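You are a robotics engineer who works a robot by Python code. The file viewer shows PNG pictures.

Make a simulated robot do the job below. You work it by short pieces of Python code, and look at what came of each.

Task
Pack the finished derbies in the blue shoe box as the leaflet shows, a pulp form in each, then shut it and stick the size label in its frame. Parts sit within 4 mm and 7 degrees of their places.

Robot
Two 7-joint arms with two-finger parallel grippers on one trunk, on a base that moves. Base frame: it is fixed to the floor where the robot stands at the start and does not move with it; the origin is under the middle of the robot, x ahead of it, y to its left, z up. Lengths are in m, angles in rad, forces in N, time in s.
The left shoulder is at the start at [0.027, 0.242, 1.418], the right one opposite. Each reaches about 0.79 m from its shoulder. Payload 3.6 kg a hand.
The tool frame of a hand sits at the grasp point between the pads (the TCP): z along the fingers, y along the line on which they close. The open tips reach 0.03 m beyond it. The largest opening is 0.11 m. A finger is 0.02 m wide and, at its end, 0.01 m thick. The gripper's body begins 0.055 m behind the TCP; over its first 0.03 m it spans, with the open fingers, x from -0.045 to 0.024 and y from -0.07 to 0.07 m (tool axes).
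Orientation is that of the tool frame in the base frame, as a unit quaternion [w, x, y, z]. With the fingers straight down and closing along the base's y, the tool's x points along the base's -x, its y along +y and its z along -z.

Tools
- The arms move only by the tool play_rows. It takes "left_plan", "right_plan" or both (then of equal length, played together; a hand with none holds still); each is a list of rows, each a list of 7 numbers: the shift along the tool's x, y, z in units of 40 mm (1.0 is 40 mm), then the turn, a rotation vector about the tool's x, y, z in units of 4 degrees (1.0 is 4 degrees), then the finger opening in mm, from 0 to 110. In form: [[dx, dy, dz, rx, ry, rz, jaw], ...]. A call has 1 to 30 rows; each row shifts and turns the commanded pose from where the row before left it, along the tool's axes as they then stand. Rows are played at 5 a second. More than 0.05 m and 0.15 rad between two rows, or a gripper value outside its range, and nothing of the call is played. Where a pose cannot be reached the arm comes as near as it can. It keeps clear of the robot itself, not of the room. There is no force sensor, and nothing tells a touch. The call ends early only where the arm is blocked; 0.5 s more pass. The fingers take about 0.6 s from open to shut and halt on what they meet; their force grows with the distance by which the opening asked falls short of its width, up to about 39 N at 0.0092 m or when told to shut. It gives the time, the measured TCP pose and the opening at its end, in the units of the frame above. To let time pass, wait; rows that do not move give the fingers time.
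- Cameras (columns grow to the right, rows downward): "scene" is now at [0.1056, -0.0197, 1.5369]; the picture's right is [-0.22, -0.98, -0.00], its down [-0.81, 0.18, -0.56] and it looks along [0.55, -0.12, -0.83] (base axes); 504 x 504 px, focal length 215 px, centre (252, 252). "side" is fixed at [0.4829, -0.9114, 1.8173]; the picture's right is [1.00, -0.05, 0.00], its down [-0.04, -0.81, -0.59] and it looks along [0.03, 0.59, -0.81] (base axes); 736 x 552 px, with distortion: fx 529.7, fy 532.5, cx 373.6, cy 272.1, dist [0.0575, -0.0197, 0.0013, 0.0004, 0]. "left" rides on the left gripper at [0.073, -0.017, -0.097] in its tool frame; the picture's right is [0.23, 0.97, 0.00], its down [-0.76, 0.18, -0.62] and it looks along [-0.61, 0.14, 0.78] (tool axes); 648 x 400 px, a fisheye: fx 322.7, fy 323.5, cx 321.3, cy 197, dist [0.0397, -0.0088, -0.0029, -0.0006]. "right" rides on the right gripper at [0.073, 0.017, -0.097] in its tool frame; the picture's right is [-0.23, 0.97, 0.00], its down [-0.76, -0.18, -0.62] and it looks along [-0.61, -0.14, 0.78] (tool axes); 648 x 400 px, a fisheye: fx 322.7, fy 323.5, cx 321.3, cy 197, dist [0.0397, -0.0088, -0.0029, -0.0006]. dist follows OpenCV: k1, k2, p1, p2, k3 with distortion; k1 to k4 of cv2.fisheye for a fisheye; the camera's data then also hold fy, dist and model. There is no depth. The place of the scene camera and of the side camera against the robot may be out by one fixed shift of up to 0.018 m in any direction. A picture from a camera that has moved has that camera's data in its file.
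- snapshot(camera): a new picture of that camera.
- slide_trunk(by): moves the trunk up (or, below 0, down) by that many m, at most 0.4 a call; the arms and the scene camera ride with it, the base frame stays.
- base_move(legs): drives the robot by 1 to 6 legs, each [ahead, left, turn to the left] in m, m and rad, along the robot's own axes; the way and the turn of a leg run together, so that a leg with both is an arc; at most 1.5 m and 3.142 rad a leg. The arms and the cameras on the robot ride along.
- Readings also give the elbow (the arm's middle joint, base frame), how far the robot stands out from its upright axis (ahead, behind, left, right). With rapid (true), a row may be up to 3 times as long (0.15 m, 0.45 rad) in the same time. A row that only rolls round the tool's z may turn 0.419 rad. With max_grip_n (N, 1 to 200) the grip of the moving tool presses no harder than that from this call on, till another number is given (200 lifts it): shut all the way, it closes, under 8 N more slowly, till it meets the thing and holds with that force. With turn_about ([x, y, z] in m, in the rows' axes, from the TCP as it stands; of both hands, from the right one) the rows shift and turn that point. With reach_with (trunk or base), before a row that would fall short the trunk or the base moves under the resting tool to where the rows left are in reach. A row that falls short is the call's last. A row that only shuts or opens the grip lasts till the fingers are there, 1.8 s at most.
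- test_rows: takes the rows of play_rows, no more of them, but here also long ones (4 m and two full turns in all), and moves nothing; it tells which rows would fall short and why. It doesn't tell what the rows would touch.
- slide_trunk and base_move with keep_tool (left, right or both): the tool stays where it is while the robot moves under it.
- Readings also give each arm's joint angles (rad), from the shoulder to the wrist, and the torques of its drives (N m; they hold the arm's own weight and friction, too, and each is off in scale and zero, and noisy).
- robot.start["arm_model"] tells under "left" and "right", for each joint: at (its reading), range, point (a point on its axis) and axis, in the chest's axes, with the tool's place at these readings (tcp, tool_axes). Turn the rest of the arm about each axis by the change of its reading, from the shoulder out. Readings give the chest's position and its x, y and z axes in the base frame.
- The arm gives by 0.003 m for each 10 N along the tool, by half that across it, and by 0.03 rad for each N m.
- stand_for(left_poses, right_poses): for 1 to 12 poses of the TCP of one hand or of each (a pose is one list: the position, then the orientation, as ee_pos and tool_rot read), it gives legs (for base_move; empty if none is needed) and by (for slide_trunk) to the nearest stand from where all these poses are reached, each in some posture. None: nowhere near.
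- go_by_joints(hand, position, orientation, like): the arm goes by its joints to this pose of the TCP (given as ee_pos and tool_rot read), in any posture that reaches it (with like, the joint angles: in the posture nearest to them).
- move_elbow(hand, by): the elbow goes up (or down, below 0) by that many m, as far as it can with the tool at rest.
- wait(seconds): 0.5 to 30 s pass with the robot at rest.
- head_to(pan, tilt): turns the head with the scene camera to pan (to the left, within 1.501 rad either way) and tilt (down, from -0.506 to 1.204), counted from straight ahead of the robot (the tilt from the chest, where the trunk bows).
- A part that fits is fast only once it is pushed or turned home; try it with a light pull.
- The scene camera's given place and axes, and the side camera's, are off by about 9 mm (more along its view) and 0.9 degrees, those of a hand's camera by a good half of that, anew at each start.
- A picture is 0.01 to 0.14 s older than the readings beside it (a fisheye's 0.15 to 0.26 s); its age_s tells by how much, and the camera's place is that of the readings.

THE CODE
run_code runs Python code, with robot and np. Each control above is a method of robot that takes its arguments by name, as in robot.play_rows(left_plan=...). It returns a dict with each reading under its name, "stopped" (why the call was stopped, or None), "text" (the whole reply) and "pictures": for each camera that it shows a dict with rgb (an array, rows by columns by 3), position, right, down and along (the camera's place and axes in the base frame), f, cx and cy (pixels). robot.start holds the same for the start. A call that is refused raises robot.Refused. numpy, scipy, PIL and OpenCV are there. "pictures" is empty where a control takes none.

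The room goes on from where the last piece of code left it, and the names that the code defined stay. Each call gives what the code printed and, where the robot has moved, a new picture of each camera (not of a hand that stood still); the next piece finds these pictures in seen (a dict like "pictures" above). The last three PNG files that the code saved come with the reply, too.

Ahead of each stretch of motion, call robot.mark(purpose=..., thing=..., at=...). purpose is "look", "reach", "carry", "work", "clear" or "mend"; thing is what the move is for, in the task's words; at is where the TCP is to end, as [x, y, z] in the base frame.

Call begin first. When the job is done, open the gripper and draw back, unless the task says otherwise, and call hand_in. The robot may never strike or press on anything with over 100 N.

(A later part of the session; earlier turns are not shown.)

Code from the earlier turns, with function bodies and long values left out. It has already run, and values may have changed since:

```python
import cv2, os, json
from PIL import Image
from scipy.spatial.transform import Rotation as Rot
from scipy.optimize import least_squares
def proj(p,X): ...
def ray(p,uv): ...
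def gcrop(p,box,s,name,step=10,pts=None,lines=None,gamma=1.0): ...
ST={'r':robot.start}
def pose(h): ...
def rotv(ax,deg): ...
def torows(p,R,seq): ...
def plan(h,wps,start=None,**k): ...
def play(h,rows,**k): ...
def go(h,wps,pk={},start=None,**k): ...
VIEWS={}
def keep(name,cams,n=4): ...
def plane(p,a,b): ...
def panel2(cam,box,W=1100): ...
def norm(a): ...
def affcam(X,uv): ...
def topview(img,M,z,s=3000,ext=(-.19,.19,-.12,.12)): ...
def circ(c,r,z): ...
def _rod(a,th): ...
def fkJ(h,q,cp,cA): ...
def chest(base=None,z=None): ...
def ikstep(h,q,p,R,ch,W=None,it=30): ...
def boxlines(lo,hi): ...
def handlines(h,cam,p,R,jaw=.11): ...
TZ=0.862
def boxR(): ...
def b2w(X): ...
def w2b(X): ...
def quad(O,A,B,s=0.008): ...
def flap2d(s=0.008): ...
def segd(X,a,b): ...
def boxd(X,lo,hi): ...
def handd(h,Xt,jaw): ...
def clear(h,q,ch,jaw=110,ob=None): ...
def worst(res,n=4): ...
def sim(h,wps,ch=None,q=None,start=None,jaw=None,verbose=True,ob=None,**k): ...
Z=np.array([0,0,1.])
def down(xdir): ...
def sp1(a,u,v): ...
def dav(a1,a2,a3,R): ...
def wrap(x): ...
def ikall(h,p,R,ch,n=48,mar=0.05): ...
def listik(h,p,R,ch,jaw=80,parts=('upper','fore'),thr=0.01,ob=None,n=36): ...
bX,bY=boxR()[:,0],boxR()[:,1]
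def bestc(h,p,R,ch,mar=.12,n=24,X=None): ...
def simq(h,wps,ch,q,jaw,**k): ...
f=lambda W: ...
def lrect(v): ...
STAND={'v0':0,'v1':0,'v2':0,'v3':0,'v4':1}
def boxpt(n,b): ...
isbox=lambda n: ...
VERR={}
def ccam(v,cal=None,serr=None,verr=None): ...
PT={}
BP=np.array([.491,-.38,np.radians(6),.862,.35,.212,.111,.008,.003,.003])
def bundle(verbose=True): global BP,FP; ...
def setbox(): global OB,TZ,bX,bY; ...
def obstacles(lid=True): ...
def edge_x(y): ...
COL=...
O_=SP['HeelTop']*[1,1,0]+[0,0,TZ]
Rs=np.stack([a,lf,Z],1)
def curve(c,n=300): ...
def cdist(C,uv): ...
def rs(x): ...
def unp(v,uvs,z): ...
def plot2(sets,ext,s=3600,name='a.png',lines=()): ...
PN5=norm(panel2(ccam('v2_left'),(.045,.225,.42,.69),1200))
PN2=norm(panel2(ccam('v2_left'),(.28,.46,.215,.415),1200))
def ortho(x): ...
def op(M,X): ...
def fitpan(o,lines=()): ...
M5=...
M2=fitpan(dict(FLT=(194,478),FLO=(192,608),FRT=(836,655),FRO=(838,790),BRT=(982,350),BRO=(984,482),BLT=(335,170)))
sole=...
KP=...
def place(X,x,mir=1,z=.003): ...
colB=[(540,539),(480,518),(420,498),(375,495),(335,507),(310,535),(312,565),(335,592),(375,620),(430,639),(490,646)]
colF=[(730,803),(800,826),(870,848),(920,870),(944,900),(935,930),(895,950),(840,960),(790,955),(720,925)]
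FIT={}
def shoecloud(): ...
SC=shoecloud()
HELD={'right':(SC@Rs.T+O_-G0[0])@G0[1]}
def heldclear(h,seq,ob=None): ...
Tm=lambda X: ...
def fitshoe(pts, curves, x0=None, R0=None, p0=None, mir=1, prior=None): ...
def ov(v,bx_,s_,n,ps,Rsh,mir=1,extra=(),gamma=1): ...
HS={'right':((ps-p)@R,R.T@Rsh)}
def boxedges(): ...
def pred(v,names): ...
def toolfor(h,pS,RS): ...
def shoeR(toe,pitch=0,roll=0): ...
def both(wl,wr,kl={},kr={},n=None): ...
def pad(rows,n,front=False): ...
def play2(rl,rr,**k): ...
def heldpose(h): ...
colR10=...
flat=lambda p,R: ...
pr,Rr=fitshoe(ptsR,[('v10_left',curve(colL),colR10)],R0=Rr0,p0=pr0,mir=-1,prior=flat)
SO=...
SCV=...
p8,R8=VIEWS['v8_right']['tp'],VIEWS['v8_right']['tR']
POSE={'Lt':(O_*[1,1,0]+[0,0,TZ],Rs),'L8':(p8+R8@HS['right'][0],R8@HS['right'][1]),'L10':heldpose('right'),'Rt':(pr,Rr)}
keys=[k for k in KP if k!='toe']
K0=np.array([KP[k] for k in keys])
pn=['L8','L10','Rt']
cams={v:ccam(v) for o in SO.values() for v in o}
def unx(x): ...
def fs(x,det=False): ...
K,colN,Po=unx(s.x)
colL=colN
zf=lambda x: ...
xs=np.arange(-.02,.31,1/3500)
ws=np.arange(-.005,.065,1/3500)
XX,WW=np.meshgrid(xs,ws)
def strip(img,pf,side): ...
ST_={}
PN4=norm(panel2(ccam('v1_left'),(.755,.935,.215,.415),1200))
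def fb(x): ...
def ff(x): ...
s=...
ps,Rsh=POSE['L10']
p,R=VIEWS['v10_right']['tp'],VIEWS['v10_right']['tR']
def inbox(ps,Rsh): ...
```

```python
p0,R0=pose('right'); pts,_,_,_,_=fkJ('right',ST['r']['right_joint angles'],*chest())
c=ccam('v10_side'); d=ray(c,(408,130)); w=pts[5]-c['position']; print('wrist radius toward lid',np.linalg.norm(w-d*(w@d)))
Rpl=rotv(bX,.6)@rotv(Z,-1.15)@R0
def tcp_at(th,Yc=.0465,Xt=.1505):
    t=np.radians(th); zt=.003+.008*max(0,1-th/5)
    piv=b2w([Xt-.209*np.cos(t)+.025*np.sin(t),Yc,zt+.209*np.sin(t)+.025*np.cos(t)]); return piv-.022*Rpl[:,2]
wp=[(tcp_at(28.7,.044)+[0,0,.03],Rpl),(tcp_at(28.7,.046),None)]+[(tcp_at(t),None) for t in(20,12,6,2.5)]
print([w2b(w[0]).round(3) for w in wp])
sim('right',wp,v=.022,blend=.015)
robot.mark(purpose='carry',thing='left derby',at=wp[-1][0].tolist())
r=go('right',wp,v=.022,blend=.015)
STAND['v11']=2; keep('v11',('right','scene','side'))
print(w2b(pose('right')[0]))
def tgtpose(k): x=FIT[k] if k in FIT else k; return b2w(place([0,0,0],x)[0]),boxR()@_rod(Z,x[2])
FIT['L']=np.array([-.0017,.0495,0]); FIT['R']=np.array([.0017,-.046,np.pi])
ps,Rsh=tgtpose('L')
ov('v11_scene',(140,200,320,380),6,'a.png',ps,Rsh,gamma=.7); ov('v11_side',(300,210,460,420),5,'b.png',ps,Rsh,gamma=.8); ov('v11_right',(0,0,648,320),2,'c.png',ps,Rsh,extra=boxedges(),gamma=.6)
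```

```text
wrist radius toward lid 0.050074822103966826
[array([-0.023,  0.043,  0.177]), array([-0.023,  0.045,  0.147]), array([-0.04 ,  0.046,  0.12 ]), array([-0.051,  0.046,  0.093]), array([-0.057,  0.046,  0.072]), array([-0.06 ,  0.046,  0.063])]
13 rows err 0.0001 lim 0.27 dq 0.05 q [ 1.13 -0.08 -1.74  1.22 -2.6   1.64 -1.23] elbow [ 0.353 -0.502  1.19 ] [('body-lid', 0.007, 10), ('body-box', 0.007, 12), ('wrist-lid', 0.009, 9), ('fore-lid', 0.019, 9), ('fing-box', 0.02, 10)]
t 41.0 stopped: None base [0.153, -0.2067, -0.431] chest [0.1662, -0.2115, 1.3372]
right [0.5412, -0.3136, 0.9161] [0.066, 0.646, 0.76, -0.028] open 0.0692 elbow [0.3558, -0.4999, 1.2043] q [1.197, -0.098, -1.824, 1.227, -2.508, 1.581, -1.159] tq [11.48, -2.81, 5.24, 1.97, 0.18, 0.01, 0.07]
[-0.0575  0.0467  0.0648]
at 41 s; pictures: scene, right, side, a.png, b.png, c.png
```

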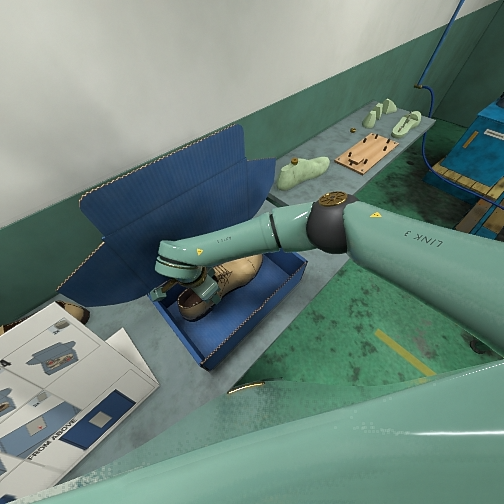

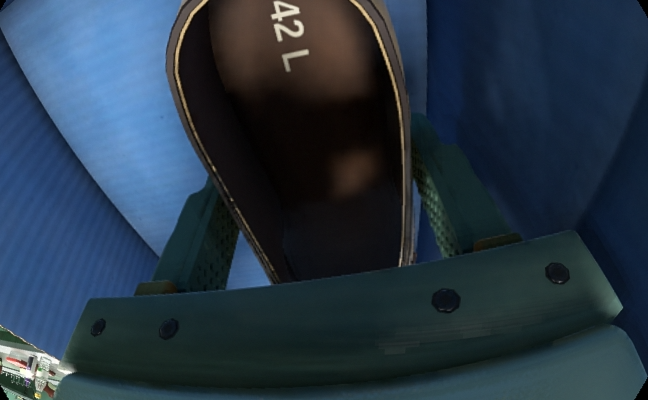

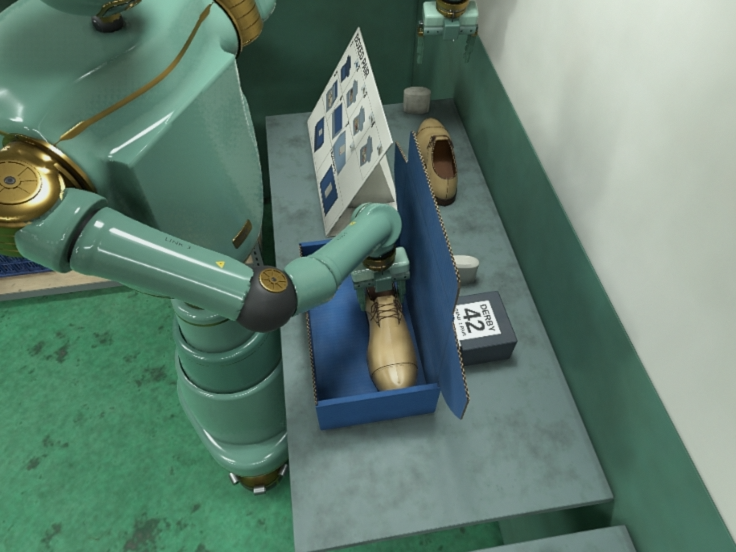

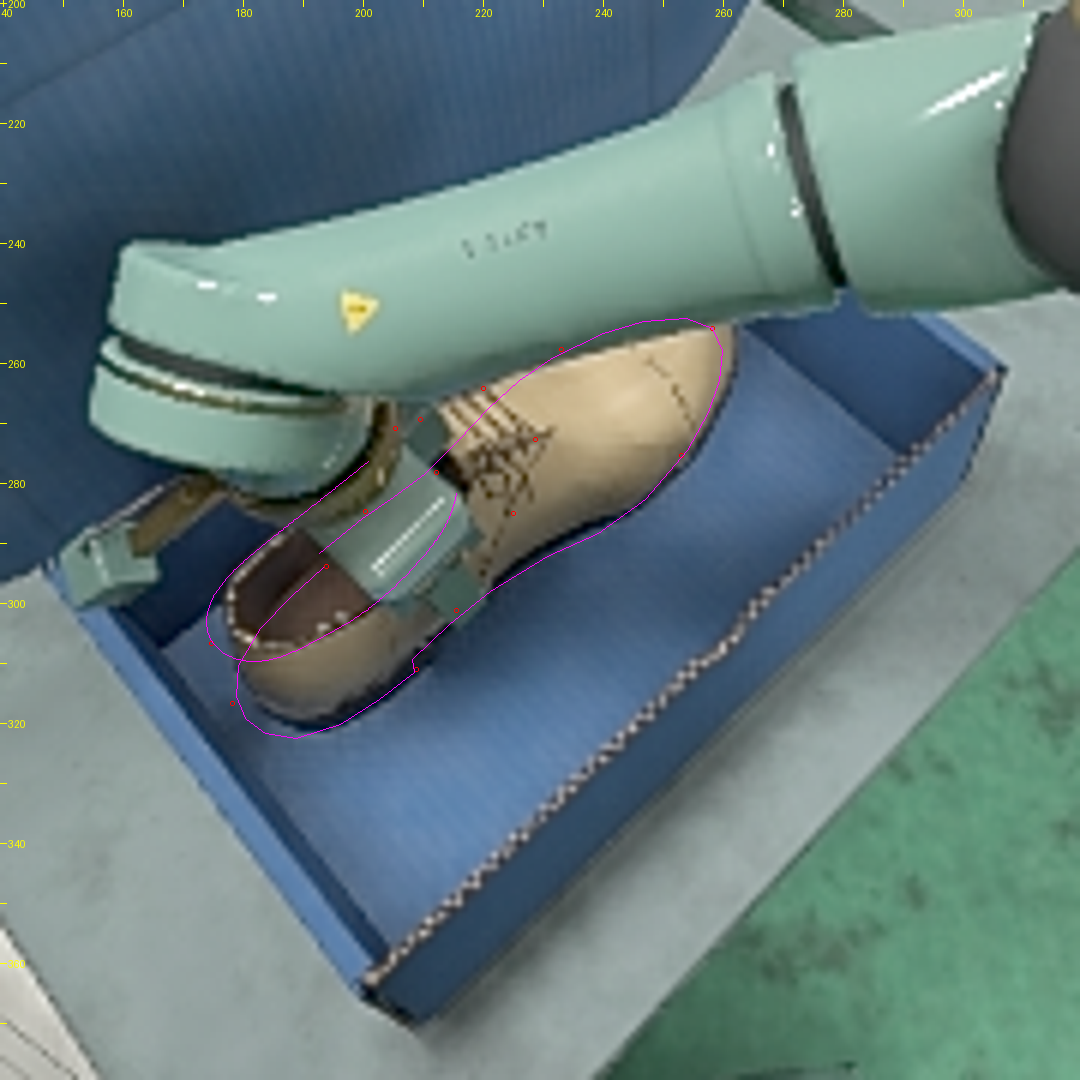

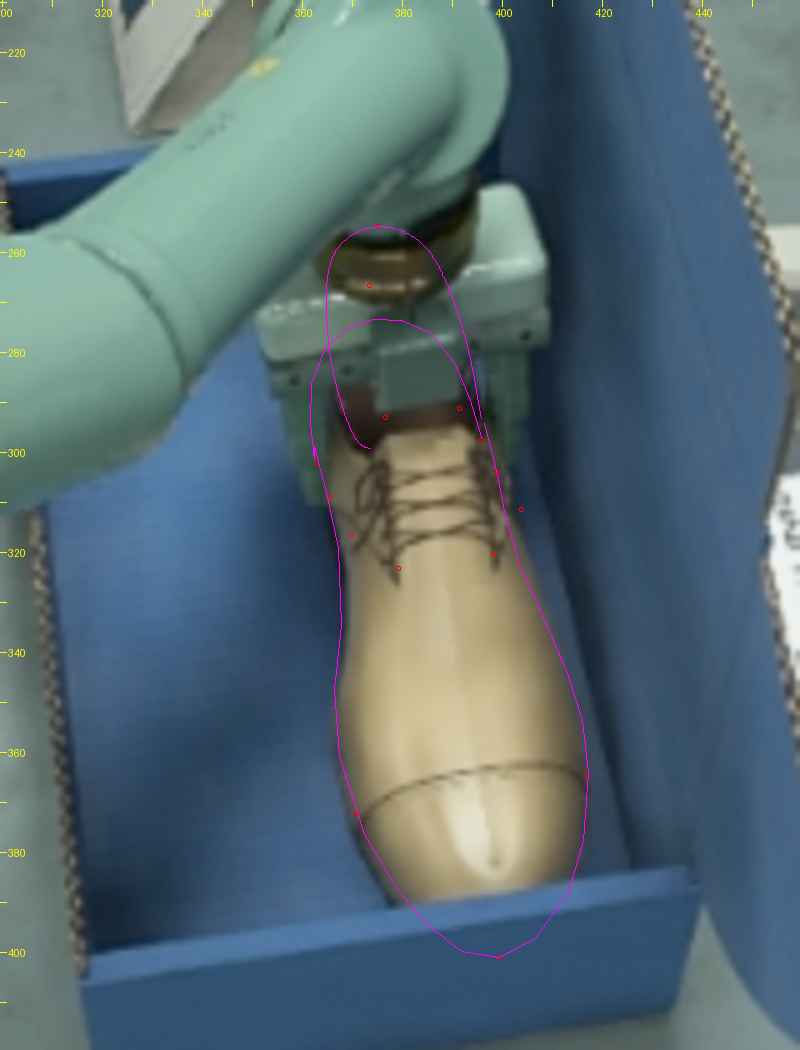

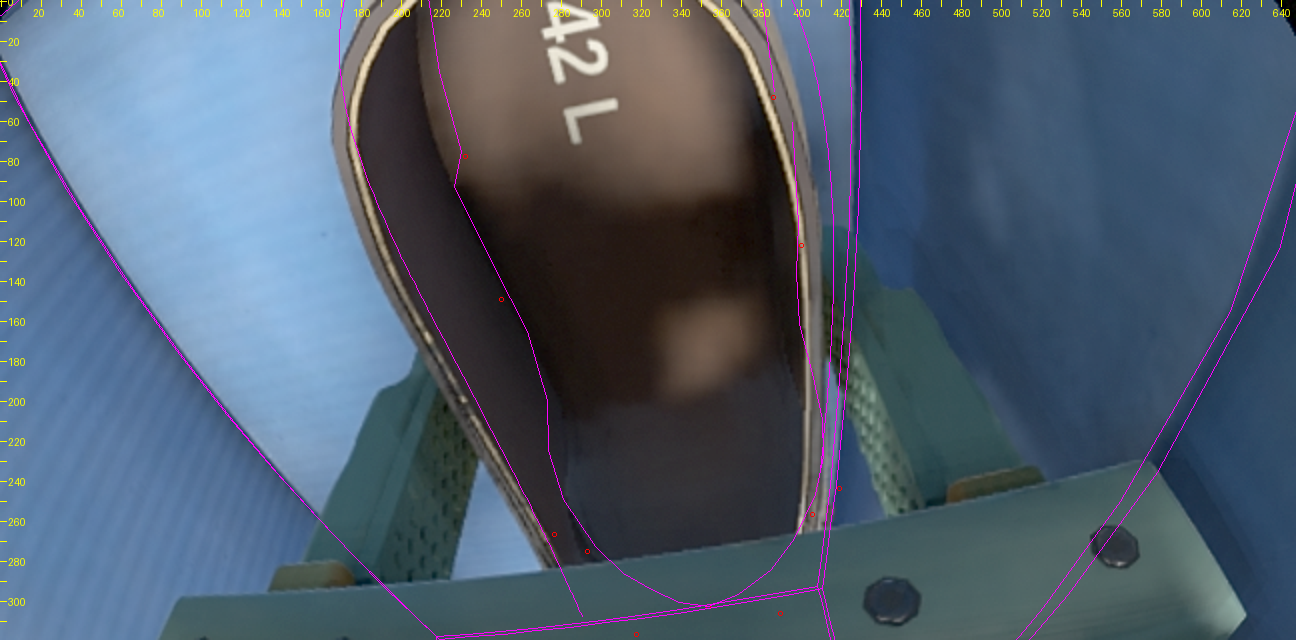

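```python
def shift(vA,vB,box):
    g=lambda v:cv2.cvtColor((VIEWS[v] if isinstance(v,str) else v)['rgb'],cv2.COLOR_RGB2GRAY).astype(np.float32)
    A=g(vA)[box[1]:box[3],box[0]:box[2]]; Wm=np.array([[1,0,box[0]],[0,1,box[1]]],np.float32)
    cc,Wm=cv2.findTransformECC(A,g(vB),Wm,cv2.MOTION_TRANSLATION,(3,100,1e-6),None,1); return np.round(Wm[:,2]-box[:2],2),round(cc,3)
def boxmoved(v,ref='v0_side'): print('box shift px: FR',shift(ref,v,(305,392,335,435)),'BR',shift(ref,v,(422,378,445,418)),'FL',shift(ref,v,(292,236,312,256)))
boxmoved('v11_side')
gcrop(VIEWS['v11_scene'],(170,245,275,330),11,'a.png',gamma=.7); gcrop(VIEWS['v11_side'],(355,280,425,395),10,'b.png',gamma=.8)
print(pred('v11_scene',['FLT','FLO','FRT','FRO','LeafFR']))
gcrop(VIEWS['v11_scene'],(140,250,315,395),7,'c.png',gamma=.7,pts=list(pred('v11_scene',['FLT','FLO','FRT','FRO','LeafFR']).values()))
```

```text
box shift px: FR (array([0.55, 0.36]), 0.843) BR (array([-0.23,  0.28]), 0.946) FL (array([-0.41, -0.81]), 0.976)
{'FLT': [198.5, 365.5], 'FLO': [208.4, 371.3], 'FRT': [306.6, 261.2], 'FRO': [299.2, 280.5], 'LeafFR': [158.6, 385.1]}
at 41 s; pictures: a.png, b.png, c.png
```

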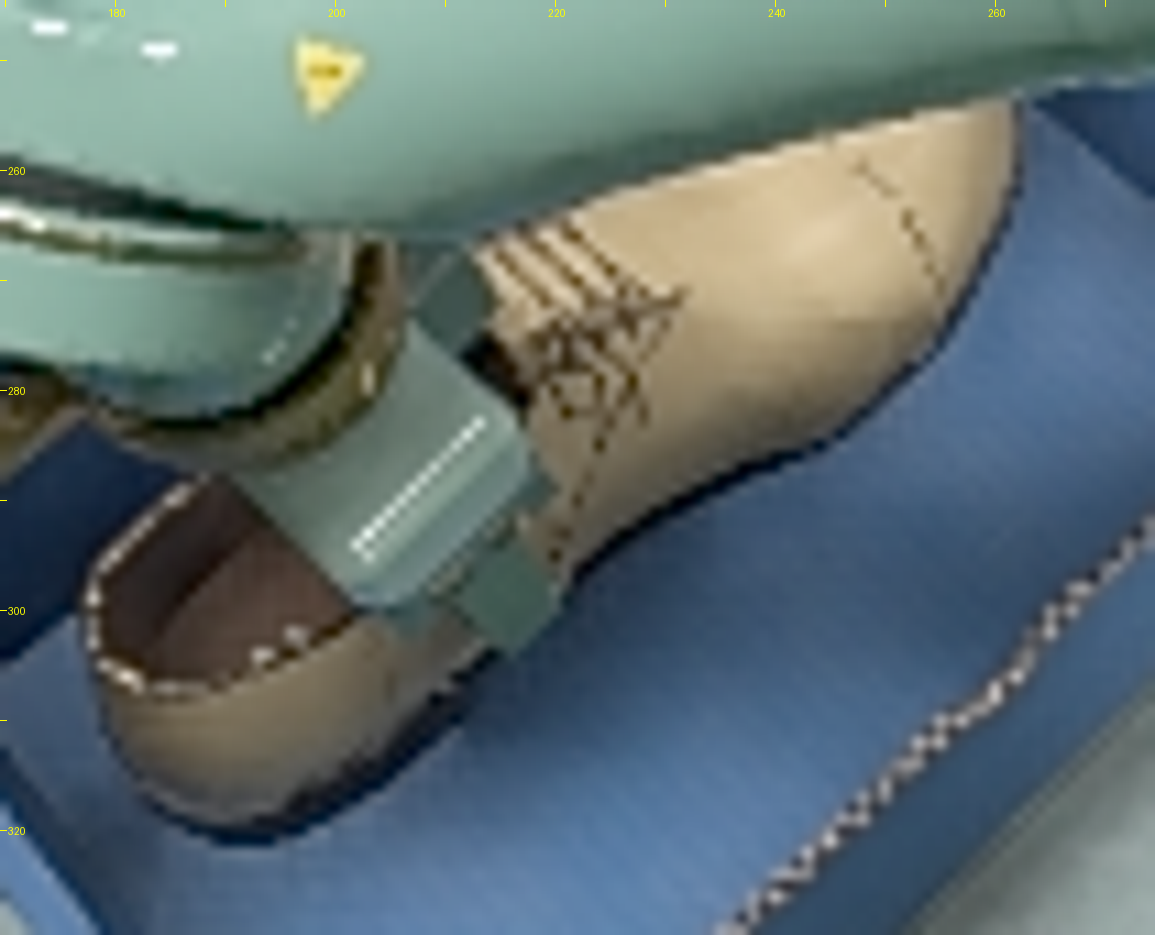

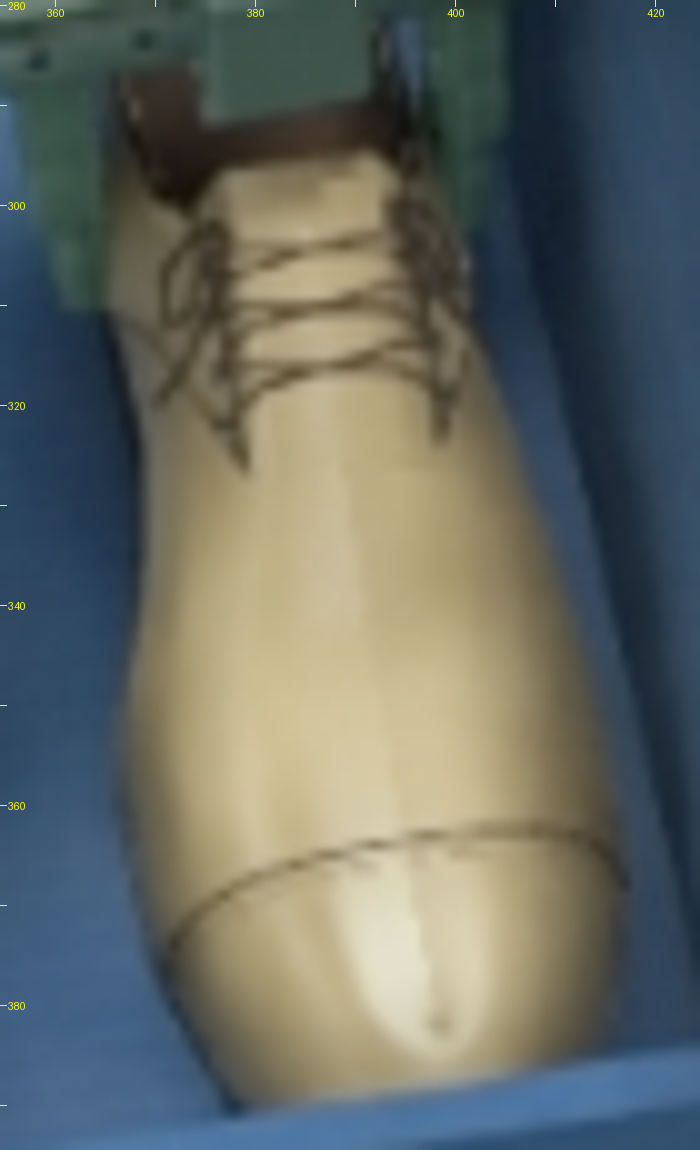

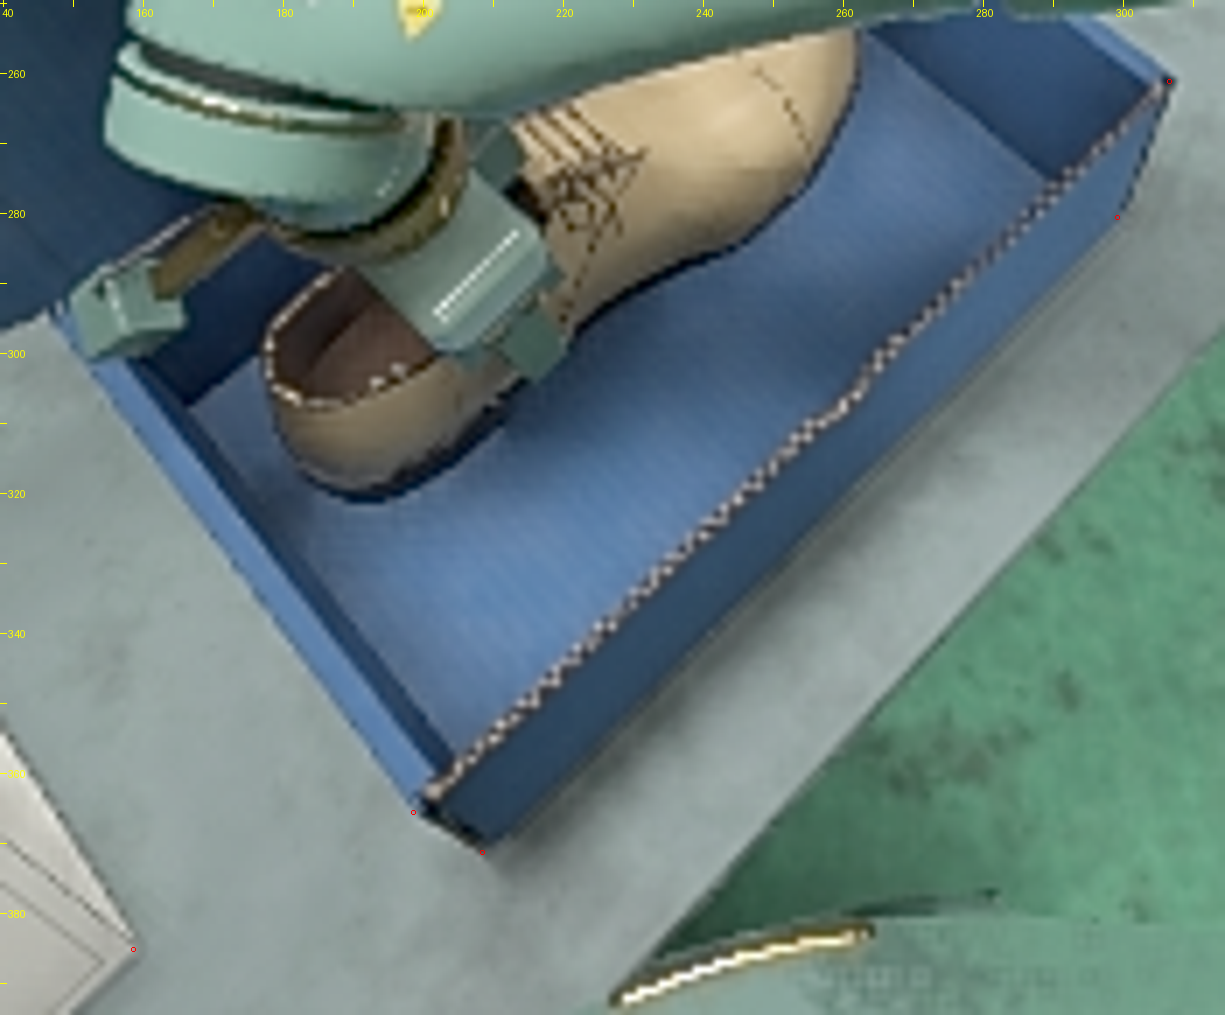

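```python
def regview(v,o,lines=(),sp=.0015,sr=.003):
    X=[boxpt(n,BP) if isbox(n) else PT[n] for n in o]
    def f(e):
        c=ccam(v,verr={v:e}); r=[e/np.repeat((sp,sr),3)]
        if o: r.append((proj(c,X)-np.array(list(o.values()))).ravel()/.5)
        for A,B,uv in lines: r.append(cdist(proj(c,b2w(np.linspace(A,B,40))),uv)/.5)
        return np.concatenate(r)
    s=least_squares(f,np.zeros(6),x_scale=.002); VERR[v]=s.x; print(v,'verr',(s.x*1000).round(1),(s.fun[6:]*.5).round(1))
regview('v11_scene',dict(FLT=(198.9,364.5),FLO=(209,370.6),FRT=(307.2,260.8),FRO=(299.6,280.3),LeafFR=(159.3,384.8)))
ps,Rsh=fitshoe([('v11_scene','sR',(231.7,271)),('v11_scene','lR',(228,283)),('v11_scene','capR',(255.8,271.7)),('v11_side','sR',(379.3,327)),('v11_side','sL',(398.7,324)),('v11_side','tR',(376.7,296.3)),('v11_side','tL',(392,294.5)),('v11_side','lR',(370.2,320)),('v11_side','capR',(371,375.5)),('v11_side','capL',(417.3,369))],
 [('v11_scene',curve(colL),[(186,289),(180,295),(177.7,300),(179.5,305),(185,307.2),(192,306),(200,301.5)]),('v11_scene',sole,[(262.2,257),(260,267),(254,276),(246,284),(232,291),(205,315.5),(192,321.3)]),('v11_right',curve(colL),[(193,2),(180,25),(174,65),(181,105),(200,150),(225,195),(355,2),(381,35),(397,80),(403,125),(404,200)])],R0=Rsh,p0=ps)
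print(inbox(ps,Rsh)); p,R=pose('right'); print('tcp in shoe',(p-ps)@Rsh,'heel z',w2b(ps+Rsh@[.02,0,0]),'ball',w2b(ps+Rsh@[.2,0,0]))
```

```text
v11_scene verr [-0.3  0.8 -0.   1.3 -0.1  0.7] [ 0.2  0.4 -0.1  0.2 -0.2 -0.   0.1 -0.2 -0.1 -0.4]
res [ 0.1 -0.6  0.5 -0.2  0.5  1.1 -0.  -0.4 -0.3 -0.3 -0.1  0.  -0.5  0.
 -0.8 -0.  -0.3  0.8 -0.5 -0.4 -0.8 -0.7 -0.7  0.2  0.8  0.5  0.7 -0.4
  0.1  0.   0.3 -0.6 -0.2  0.6 -1.5  0.2  1.7  0.3 -0.5 -0.6  1.5 -0.5
 -0.8  0.5  1.4]
(array([0.0081, 0.0463, 0.004 ]), 'yaw 0.8 pitch -1.1 roll -1.3')
tcp in shoe [ 0.0786 -0.0001  0.0621] heel z [-0.1149  0.0447  0.0016] ball [0.0651 0.0471 0.0051]
at 41 s; pictures: none, as the robot has not moved
```

```python
p0,R0=pose('right'); d=-.0098*bX+.0033*bY; Rn=rotv(Z,-.4)@R0
robot.mark(purpose='carry',thing='left derby',at=(p0+d).tolist())
seq=[(p0+d*.15+Z*.003,R0,45),(p0+d*.55+Z*.004,Rn,45),(p0+d*.9+Z*.003,Rn,45),(p0+d,Rn,45)]
r=play('right',torows(p0,R0,seq))
STAND['v12']=2; keep('v12',('right','scene','side')); print(w2b(pose('right')[0])-w2b(p0)); boxmoved('v12_side','v11_side')
print('side laces',shift('v11_side','v12_side',(372,300,400,330)),'cap',shift('v11_side','v12_side',(368,352,418,380)))
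print('scene heel',shift('v11_scene','v12_scene',(176,295,200,324)),'toe',shift('v11_scene','v12_scene',(238,262,266,290)),'boxFL',shift('v11_scene','v12_scene',(190,350,220,376)))
ps_,Rs_=tgtpose('L')
ov('v12_scene',(165,245,275,335),10,'a.png',ps_,Rs_,gamma=.7); ov('v12_side',(355,280,425,395),10,'b.png',ps_,Rs_,gamma=.8); ov('v12_right',(100,0,500,320),3,'c.png',ps_,Rs_,extra=boxedges(),gamma=.6)
```

```text
t 42.0 stopped: None base [0.153, -0.2067, -0.431] chest [0.1661, -0.2116, 1.3371]
right [0.5428, -0.3037, 0.9161] [0.068, 0.649, 0.757, -0.031] open 0.0692 elbow [0.3604, -0.4937, 1.2038] q [1.194, -0.127, -1.826, 1.197, -2.508, 1.587, -1.152] tq [12.18, -4.56, 5.61, 2.11, 0.37, -0.07, -0.07]
[-0.0097  0.0027  0.    ]
box shift px: FR (array([ 0.01, -0.05]), 0.998) BR (array([ 0.  , -0.01]), 0.999) FL (array([-1.14, -3.51]), 0.87)
side laces (array([0.57, 1.9 ]), 0.882) cap (array([-0.39, -4.12]), 0.997)
scene heel (array([-3.44,  1.69]), 0.775) toe (array([-2.42,  1.47]), 0.986) boxFL (array([-0.08, -0.  ]), 0.994)
at 42 s; pictures: scene, right, side, a.png, b.png, c.png
```

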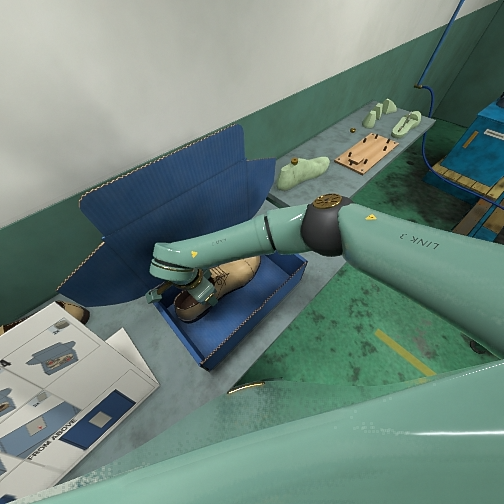

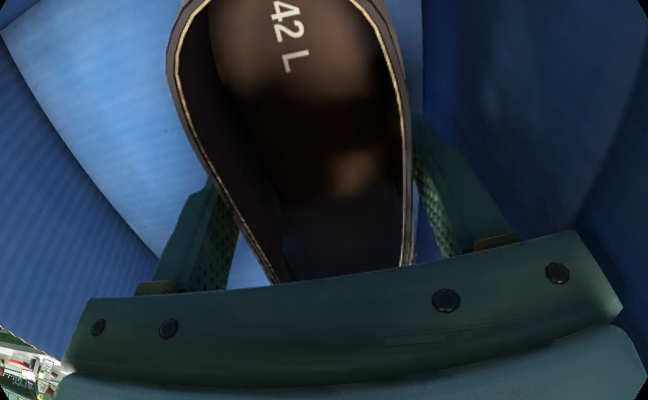

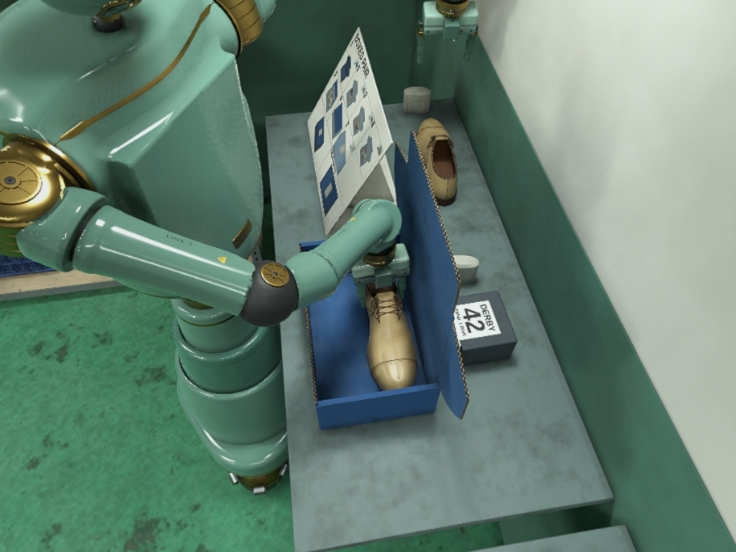

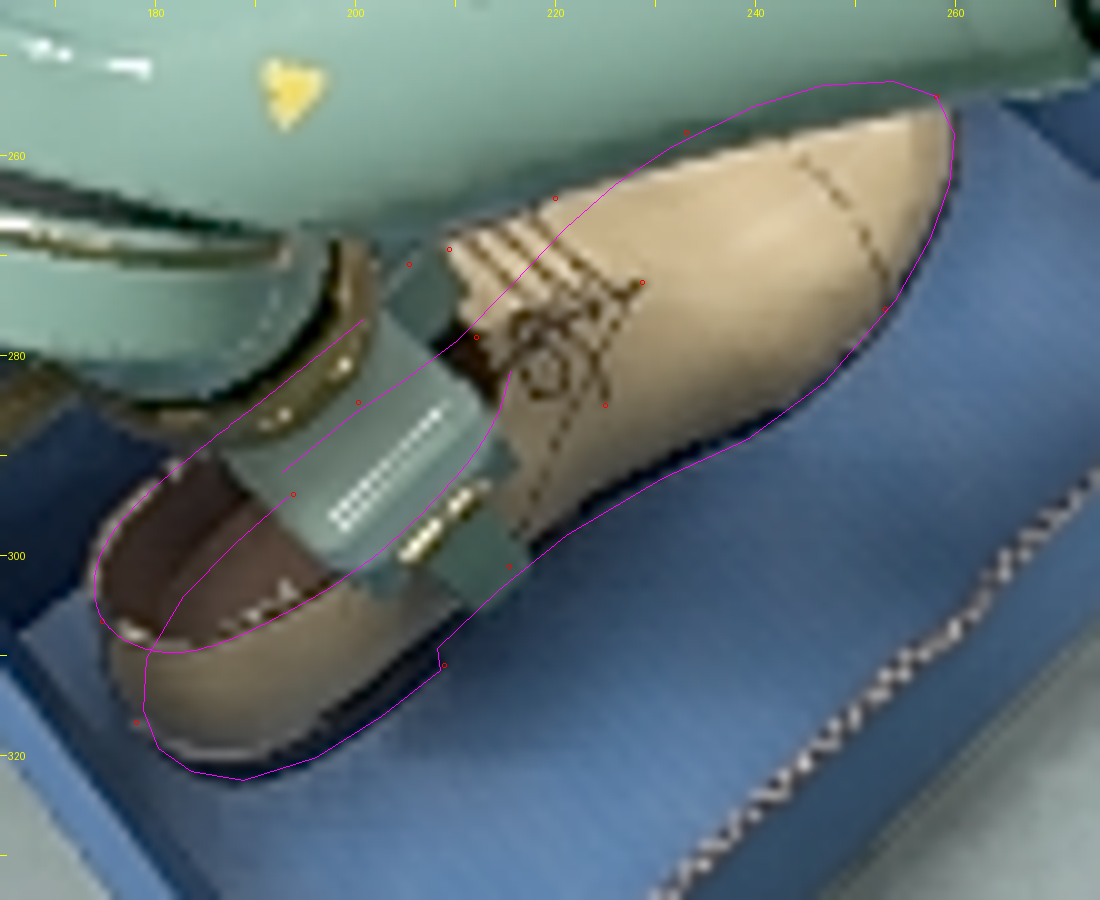

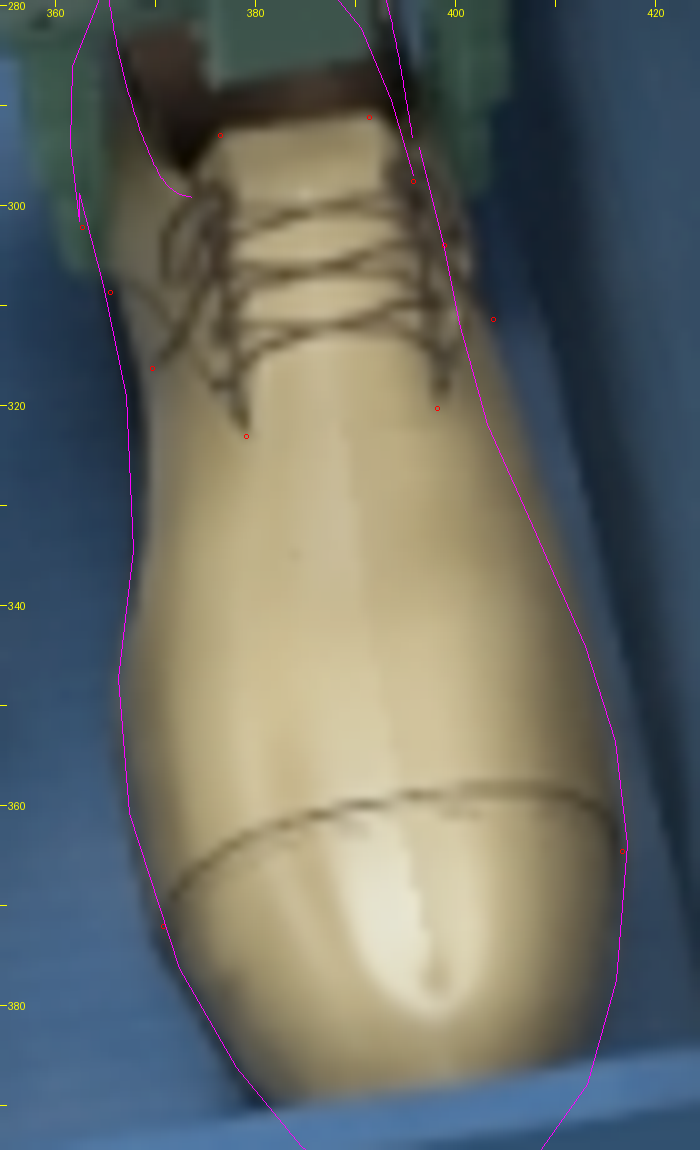

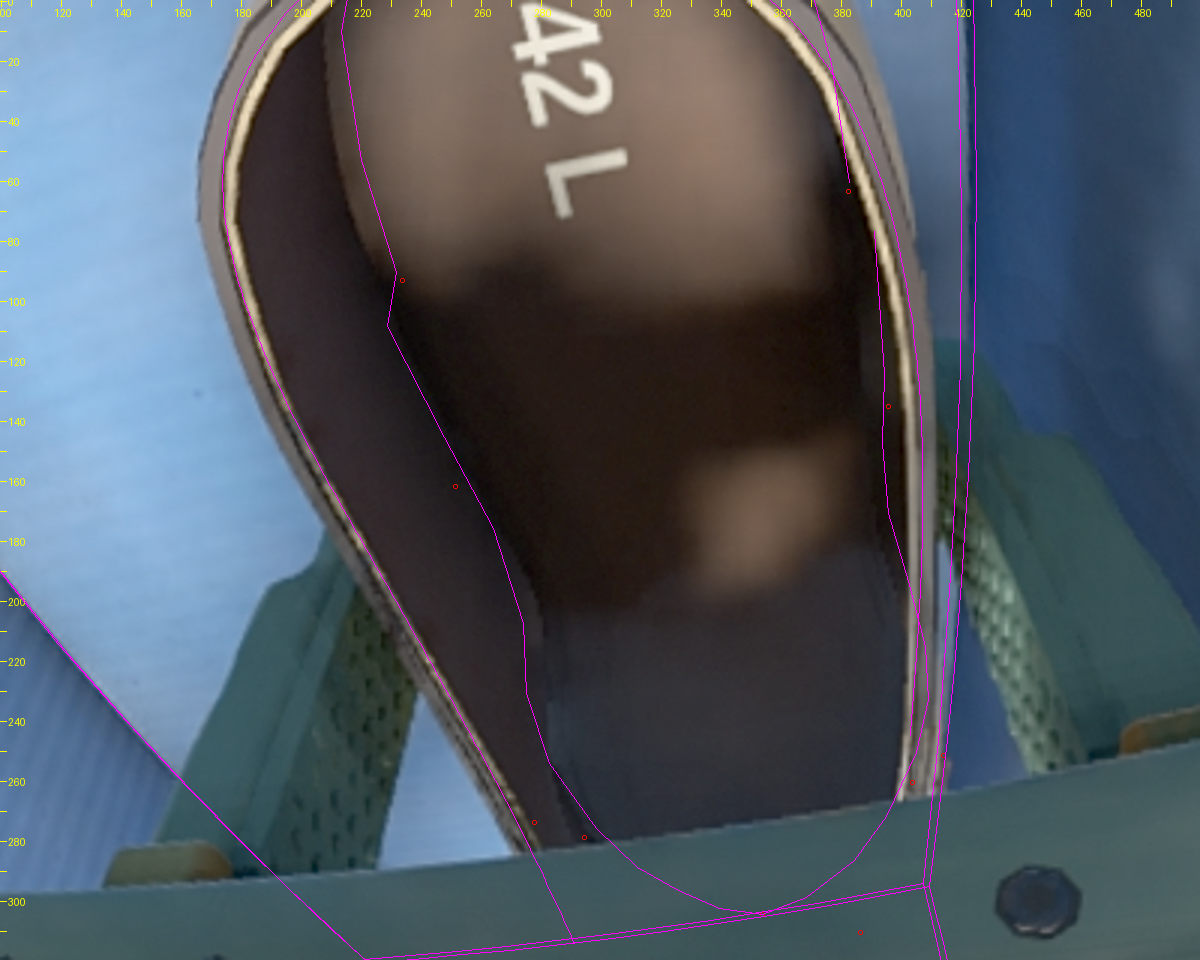

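```python
p0,R0=pose('right')
robot.mark(purpose='clear',thing='left derby',at=[.33,-.60,1.13])
r=play('right',[[0,0,0,0,0,0,78]])
wpR=[(p0+Z*.06-.002*bY,None,78),(p0+Z*.2-.05*bY+.03*bX,None,78),([.33,-.60,1.13],rotv(Z,-50)@down(-bX),78)]
sim('right',wpR,blend=[.02,.06])
pr,Rr=POSE['Rt']; print(pr,np.degrees(np.arctan2(Rr[1,0],Rr[0,0])))
pkR=pr+Rr@[.128,-.001,.058]; RgL=down(Rr[:,0])
wpL=[(pkR+Z*.09,RgL,100),(pkR,None,98)]
q,e,m,W=sim('left',wpL,v=.03)
T=(SC*[1,-1,1]@Rr.T+pr-pkR)@RgL; print({k:v.min().round(4) for k,v in handd('left',T,98).items()})
```

```text
t 43.0 stopped: None base [0.153, -0.2067, -0.431] chest [0.1664, -0.2115, 1.3371]
right [0.5411, -0.3044, 0.9147] [0.062, 0.65, 0.757, -0.026] open 0.0784 elbow [0.3619, -0.4904, 1.202] q [1.189, -0.122, -1.82, 1.201, -2.503, 1.578, -1.152] tq [12.57, -2.89, 5.61, 2.14, -0.06, -0.07, 0.02]
15 rows err 0.0000 lim 0.19 dq 0.14 q [ 1.47  1.23 -1.47  2.32 -2.25  1.92 -0.78] elbow [ 0.084 -0.752  1.321] [('fing-box', 0.001, 0), ('body-lid', 0.005, 0), ('fing-lid', 0.006, 0), ('wrist-lid', 0.008, 0), ('fore-lid', 0.018, 0)]
[ 0.7203 -0.007   0.8512] 91.93442171572333
10 rows err 0.0000 lim 0.49 dq 0.13 q [ 1.37  1.21 -2.07  1.34  1.93 -0.98 -0.74] elbow [0.517 0.206 1.29 ] [('fing-table', 0.028, 9), ('fing-wall', 0.044, 4), ('wrist-wall', 0.05, 9), ('body-wall', 0.051, 6), ('fore-wall', 0.06, 9)]
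{'fing': np.float64(0.0097), 'body': np.float64(0.0091), 'cam': np.float64(0.0735), 'flange': np.float64(0.0355)}
at 43 s; pictures: scene, right, side
```

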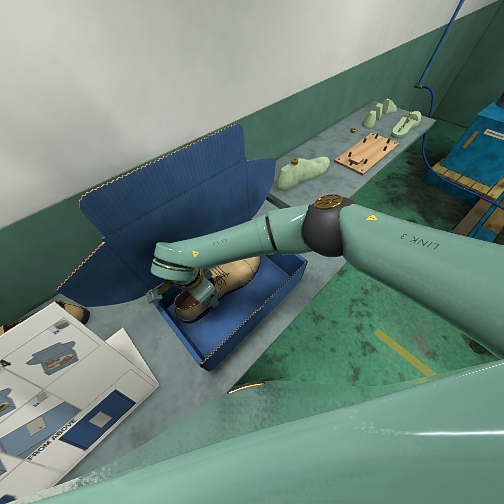

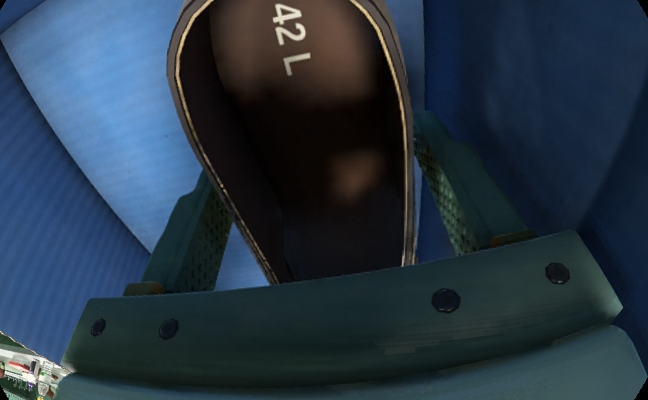

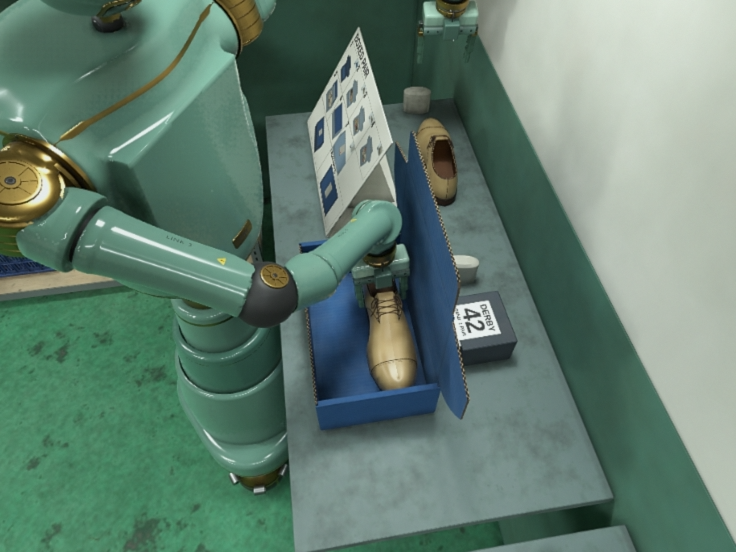

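```python
pkR=pr+Rr@[.123,0,.0555]
wpL=[(pkR+Z*.09,RgL,100),(pkR,None,98)]
rr=plan('right',wpR,blend=[.02,.06],v=.035); rl=plan('left',wpL,n=len(rr))
robot.mark(purpose='reach',thing='right derby',at=pkR.tolist())
r=play2(rl,rr); print(pkR)
STAND['v13']=2; keep('v13',('left','right','scene','side'))
ov('v13_left',(100,0,560,300),2.5,'a.png',pr,Rr,mir=-1,gamma=.7)
ov('v13_scene',(140,210,315,380),7,'b.png',ps_,Rs_,gamma=.7,extra=boxedges()[:12]); ov('v13_side',(290,225,450,435),5.5,'c.png',ps_,Rs_,gamma=.8,extra=boxedges()[:12])
```

```text
t 47.0 stopped: None base [0.153, -0.2067, -0.431] chest [0.1663, -0.2117, 1.3371]
left [0.7163, 0.115, 0.9077] [-0.001, 0.695, 0.719, 0.003] open 0.0992 elbow [0.516, 0.2042, 1.2869] q [1.351, 1.211, -2.047, 1.34, 1.906, -0.983, -0.719] tq [11.61, 3.9, 5.59, -0.63, -0.05, 0.06, 0.01]
right [0.3337, -0.5991, 1.1288] [0.0, 0.919, 0.393, 0.0] open 0.0784 elbow [0.0881, -0.7522, 1.324] q [1.513, 1.222, -1.518, 2.309, -2.238, 1.897, -0.761] tq [8.71, 0.44, 5.68, 0.8, -0.05, -0.03, 0.05]
[0.7162 0.1159 0.9067]
at 47 s; pictures: scene, right, left, side, a.png, b.png, c.png
```

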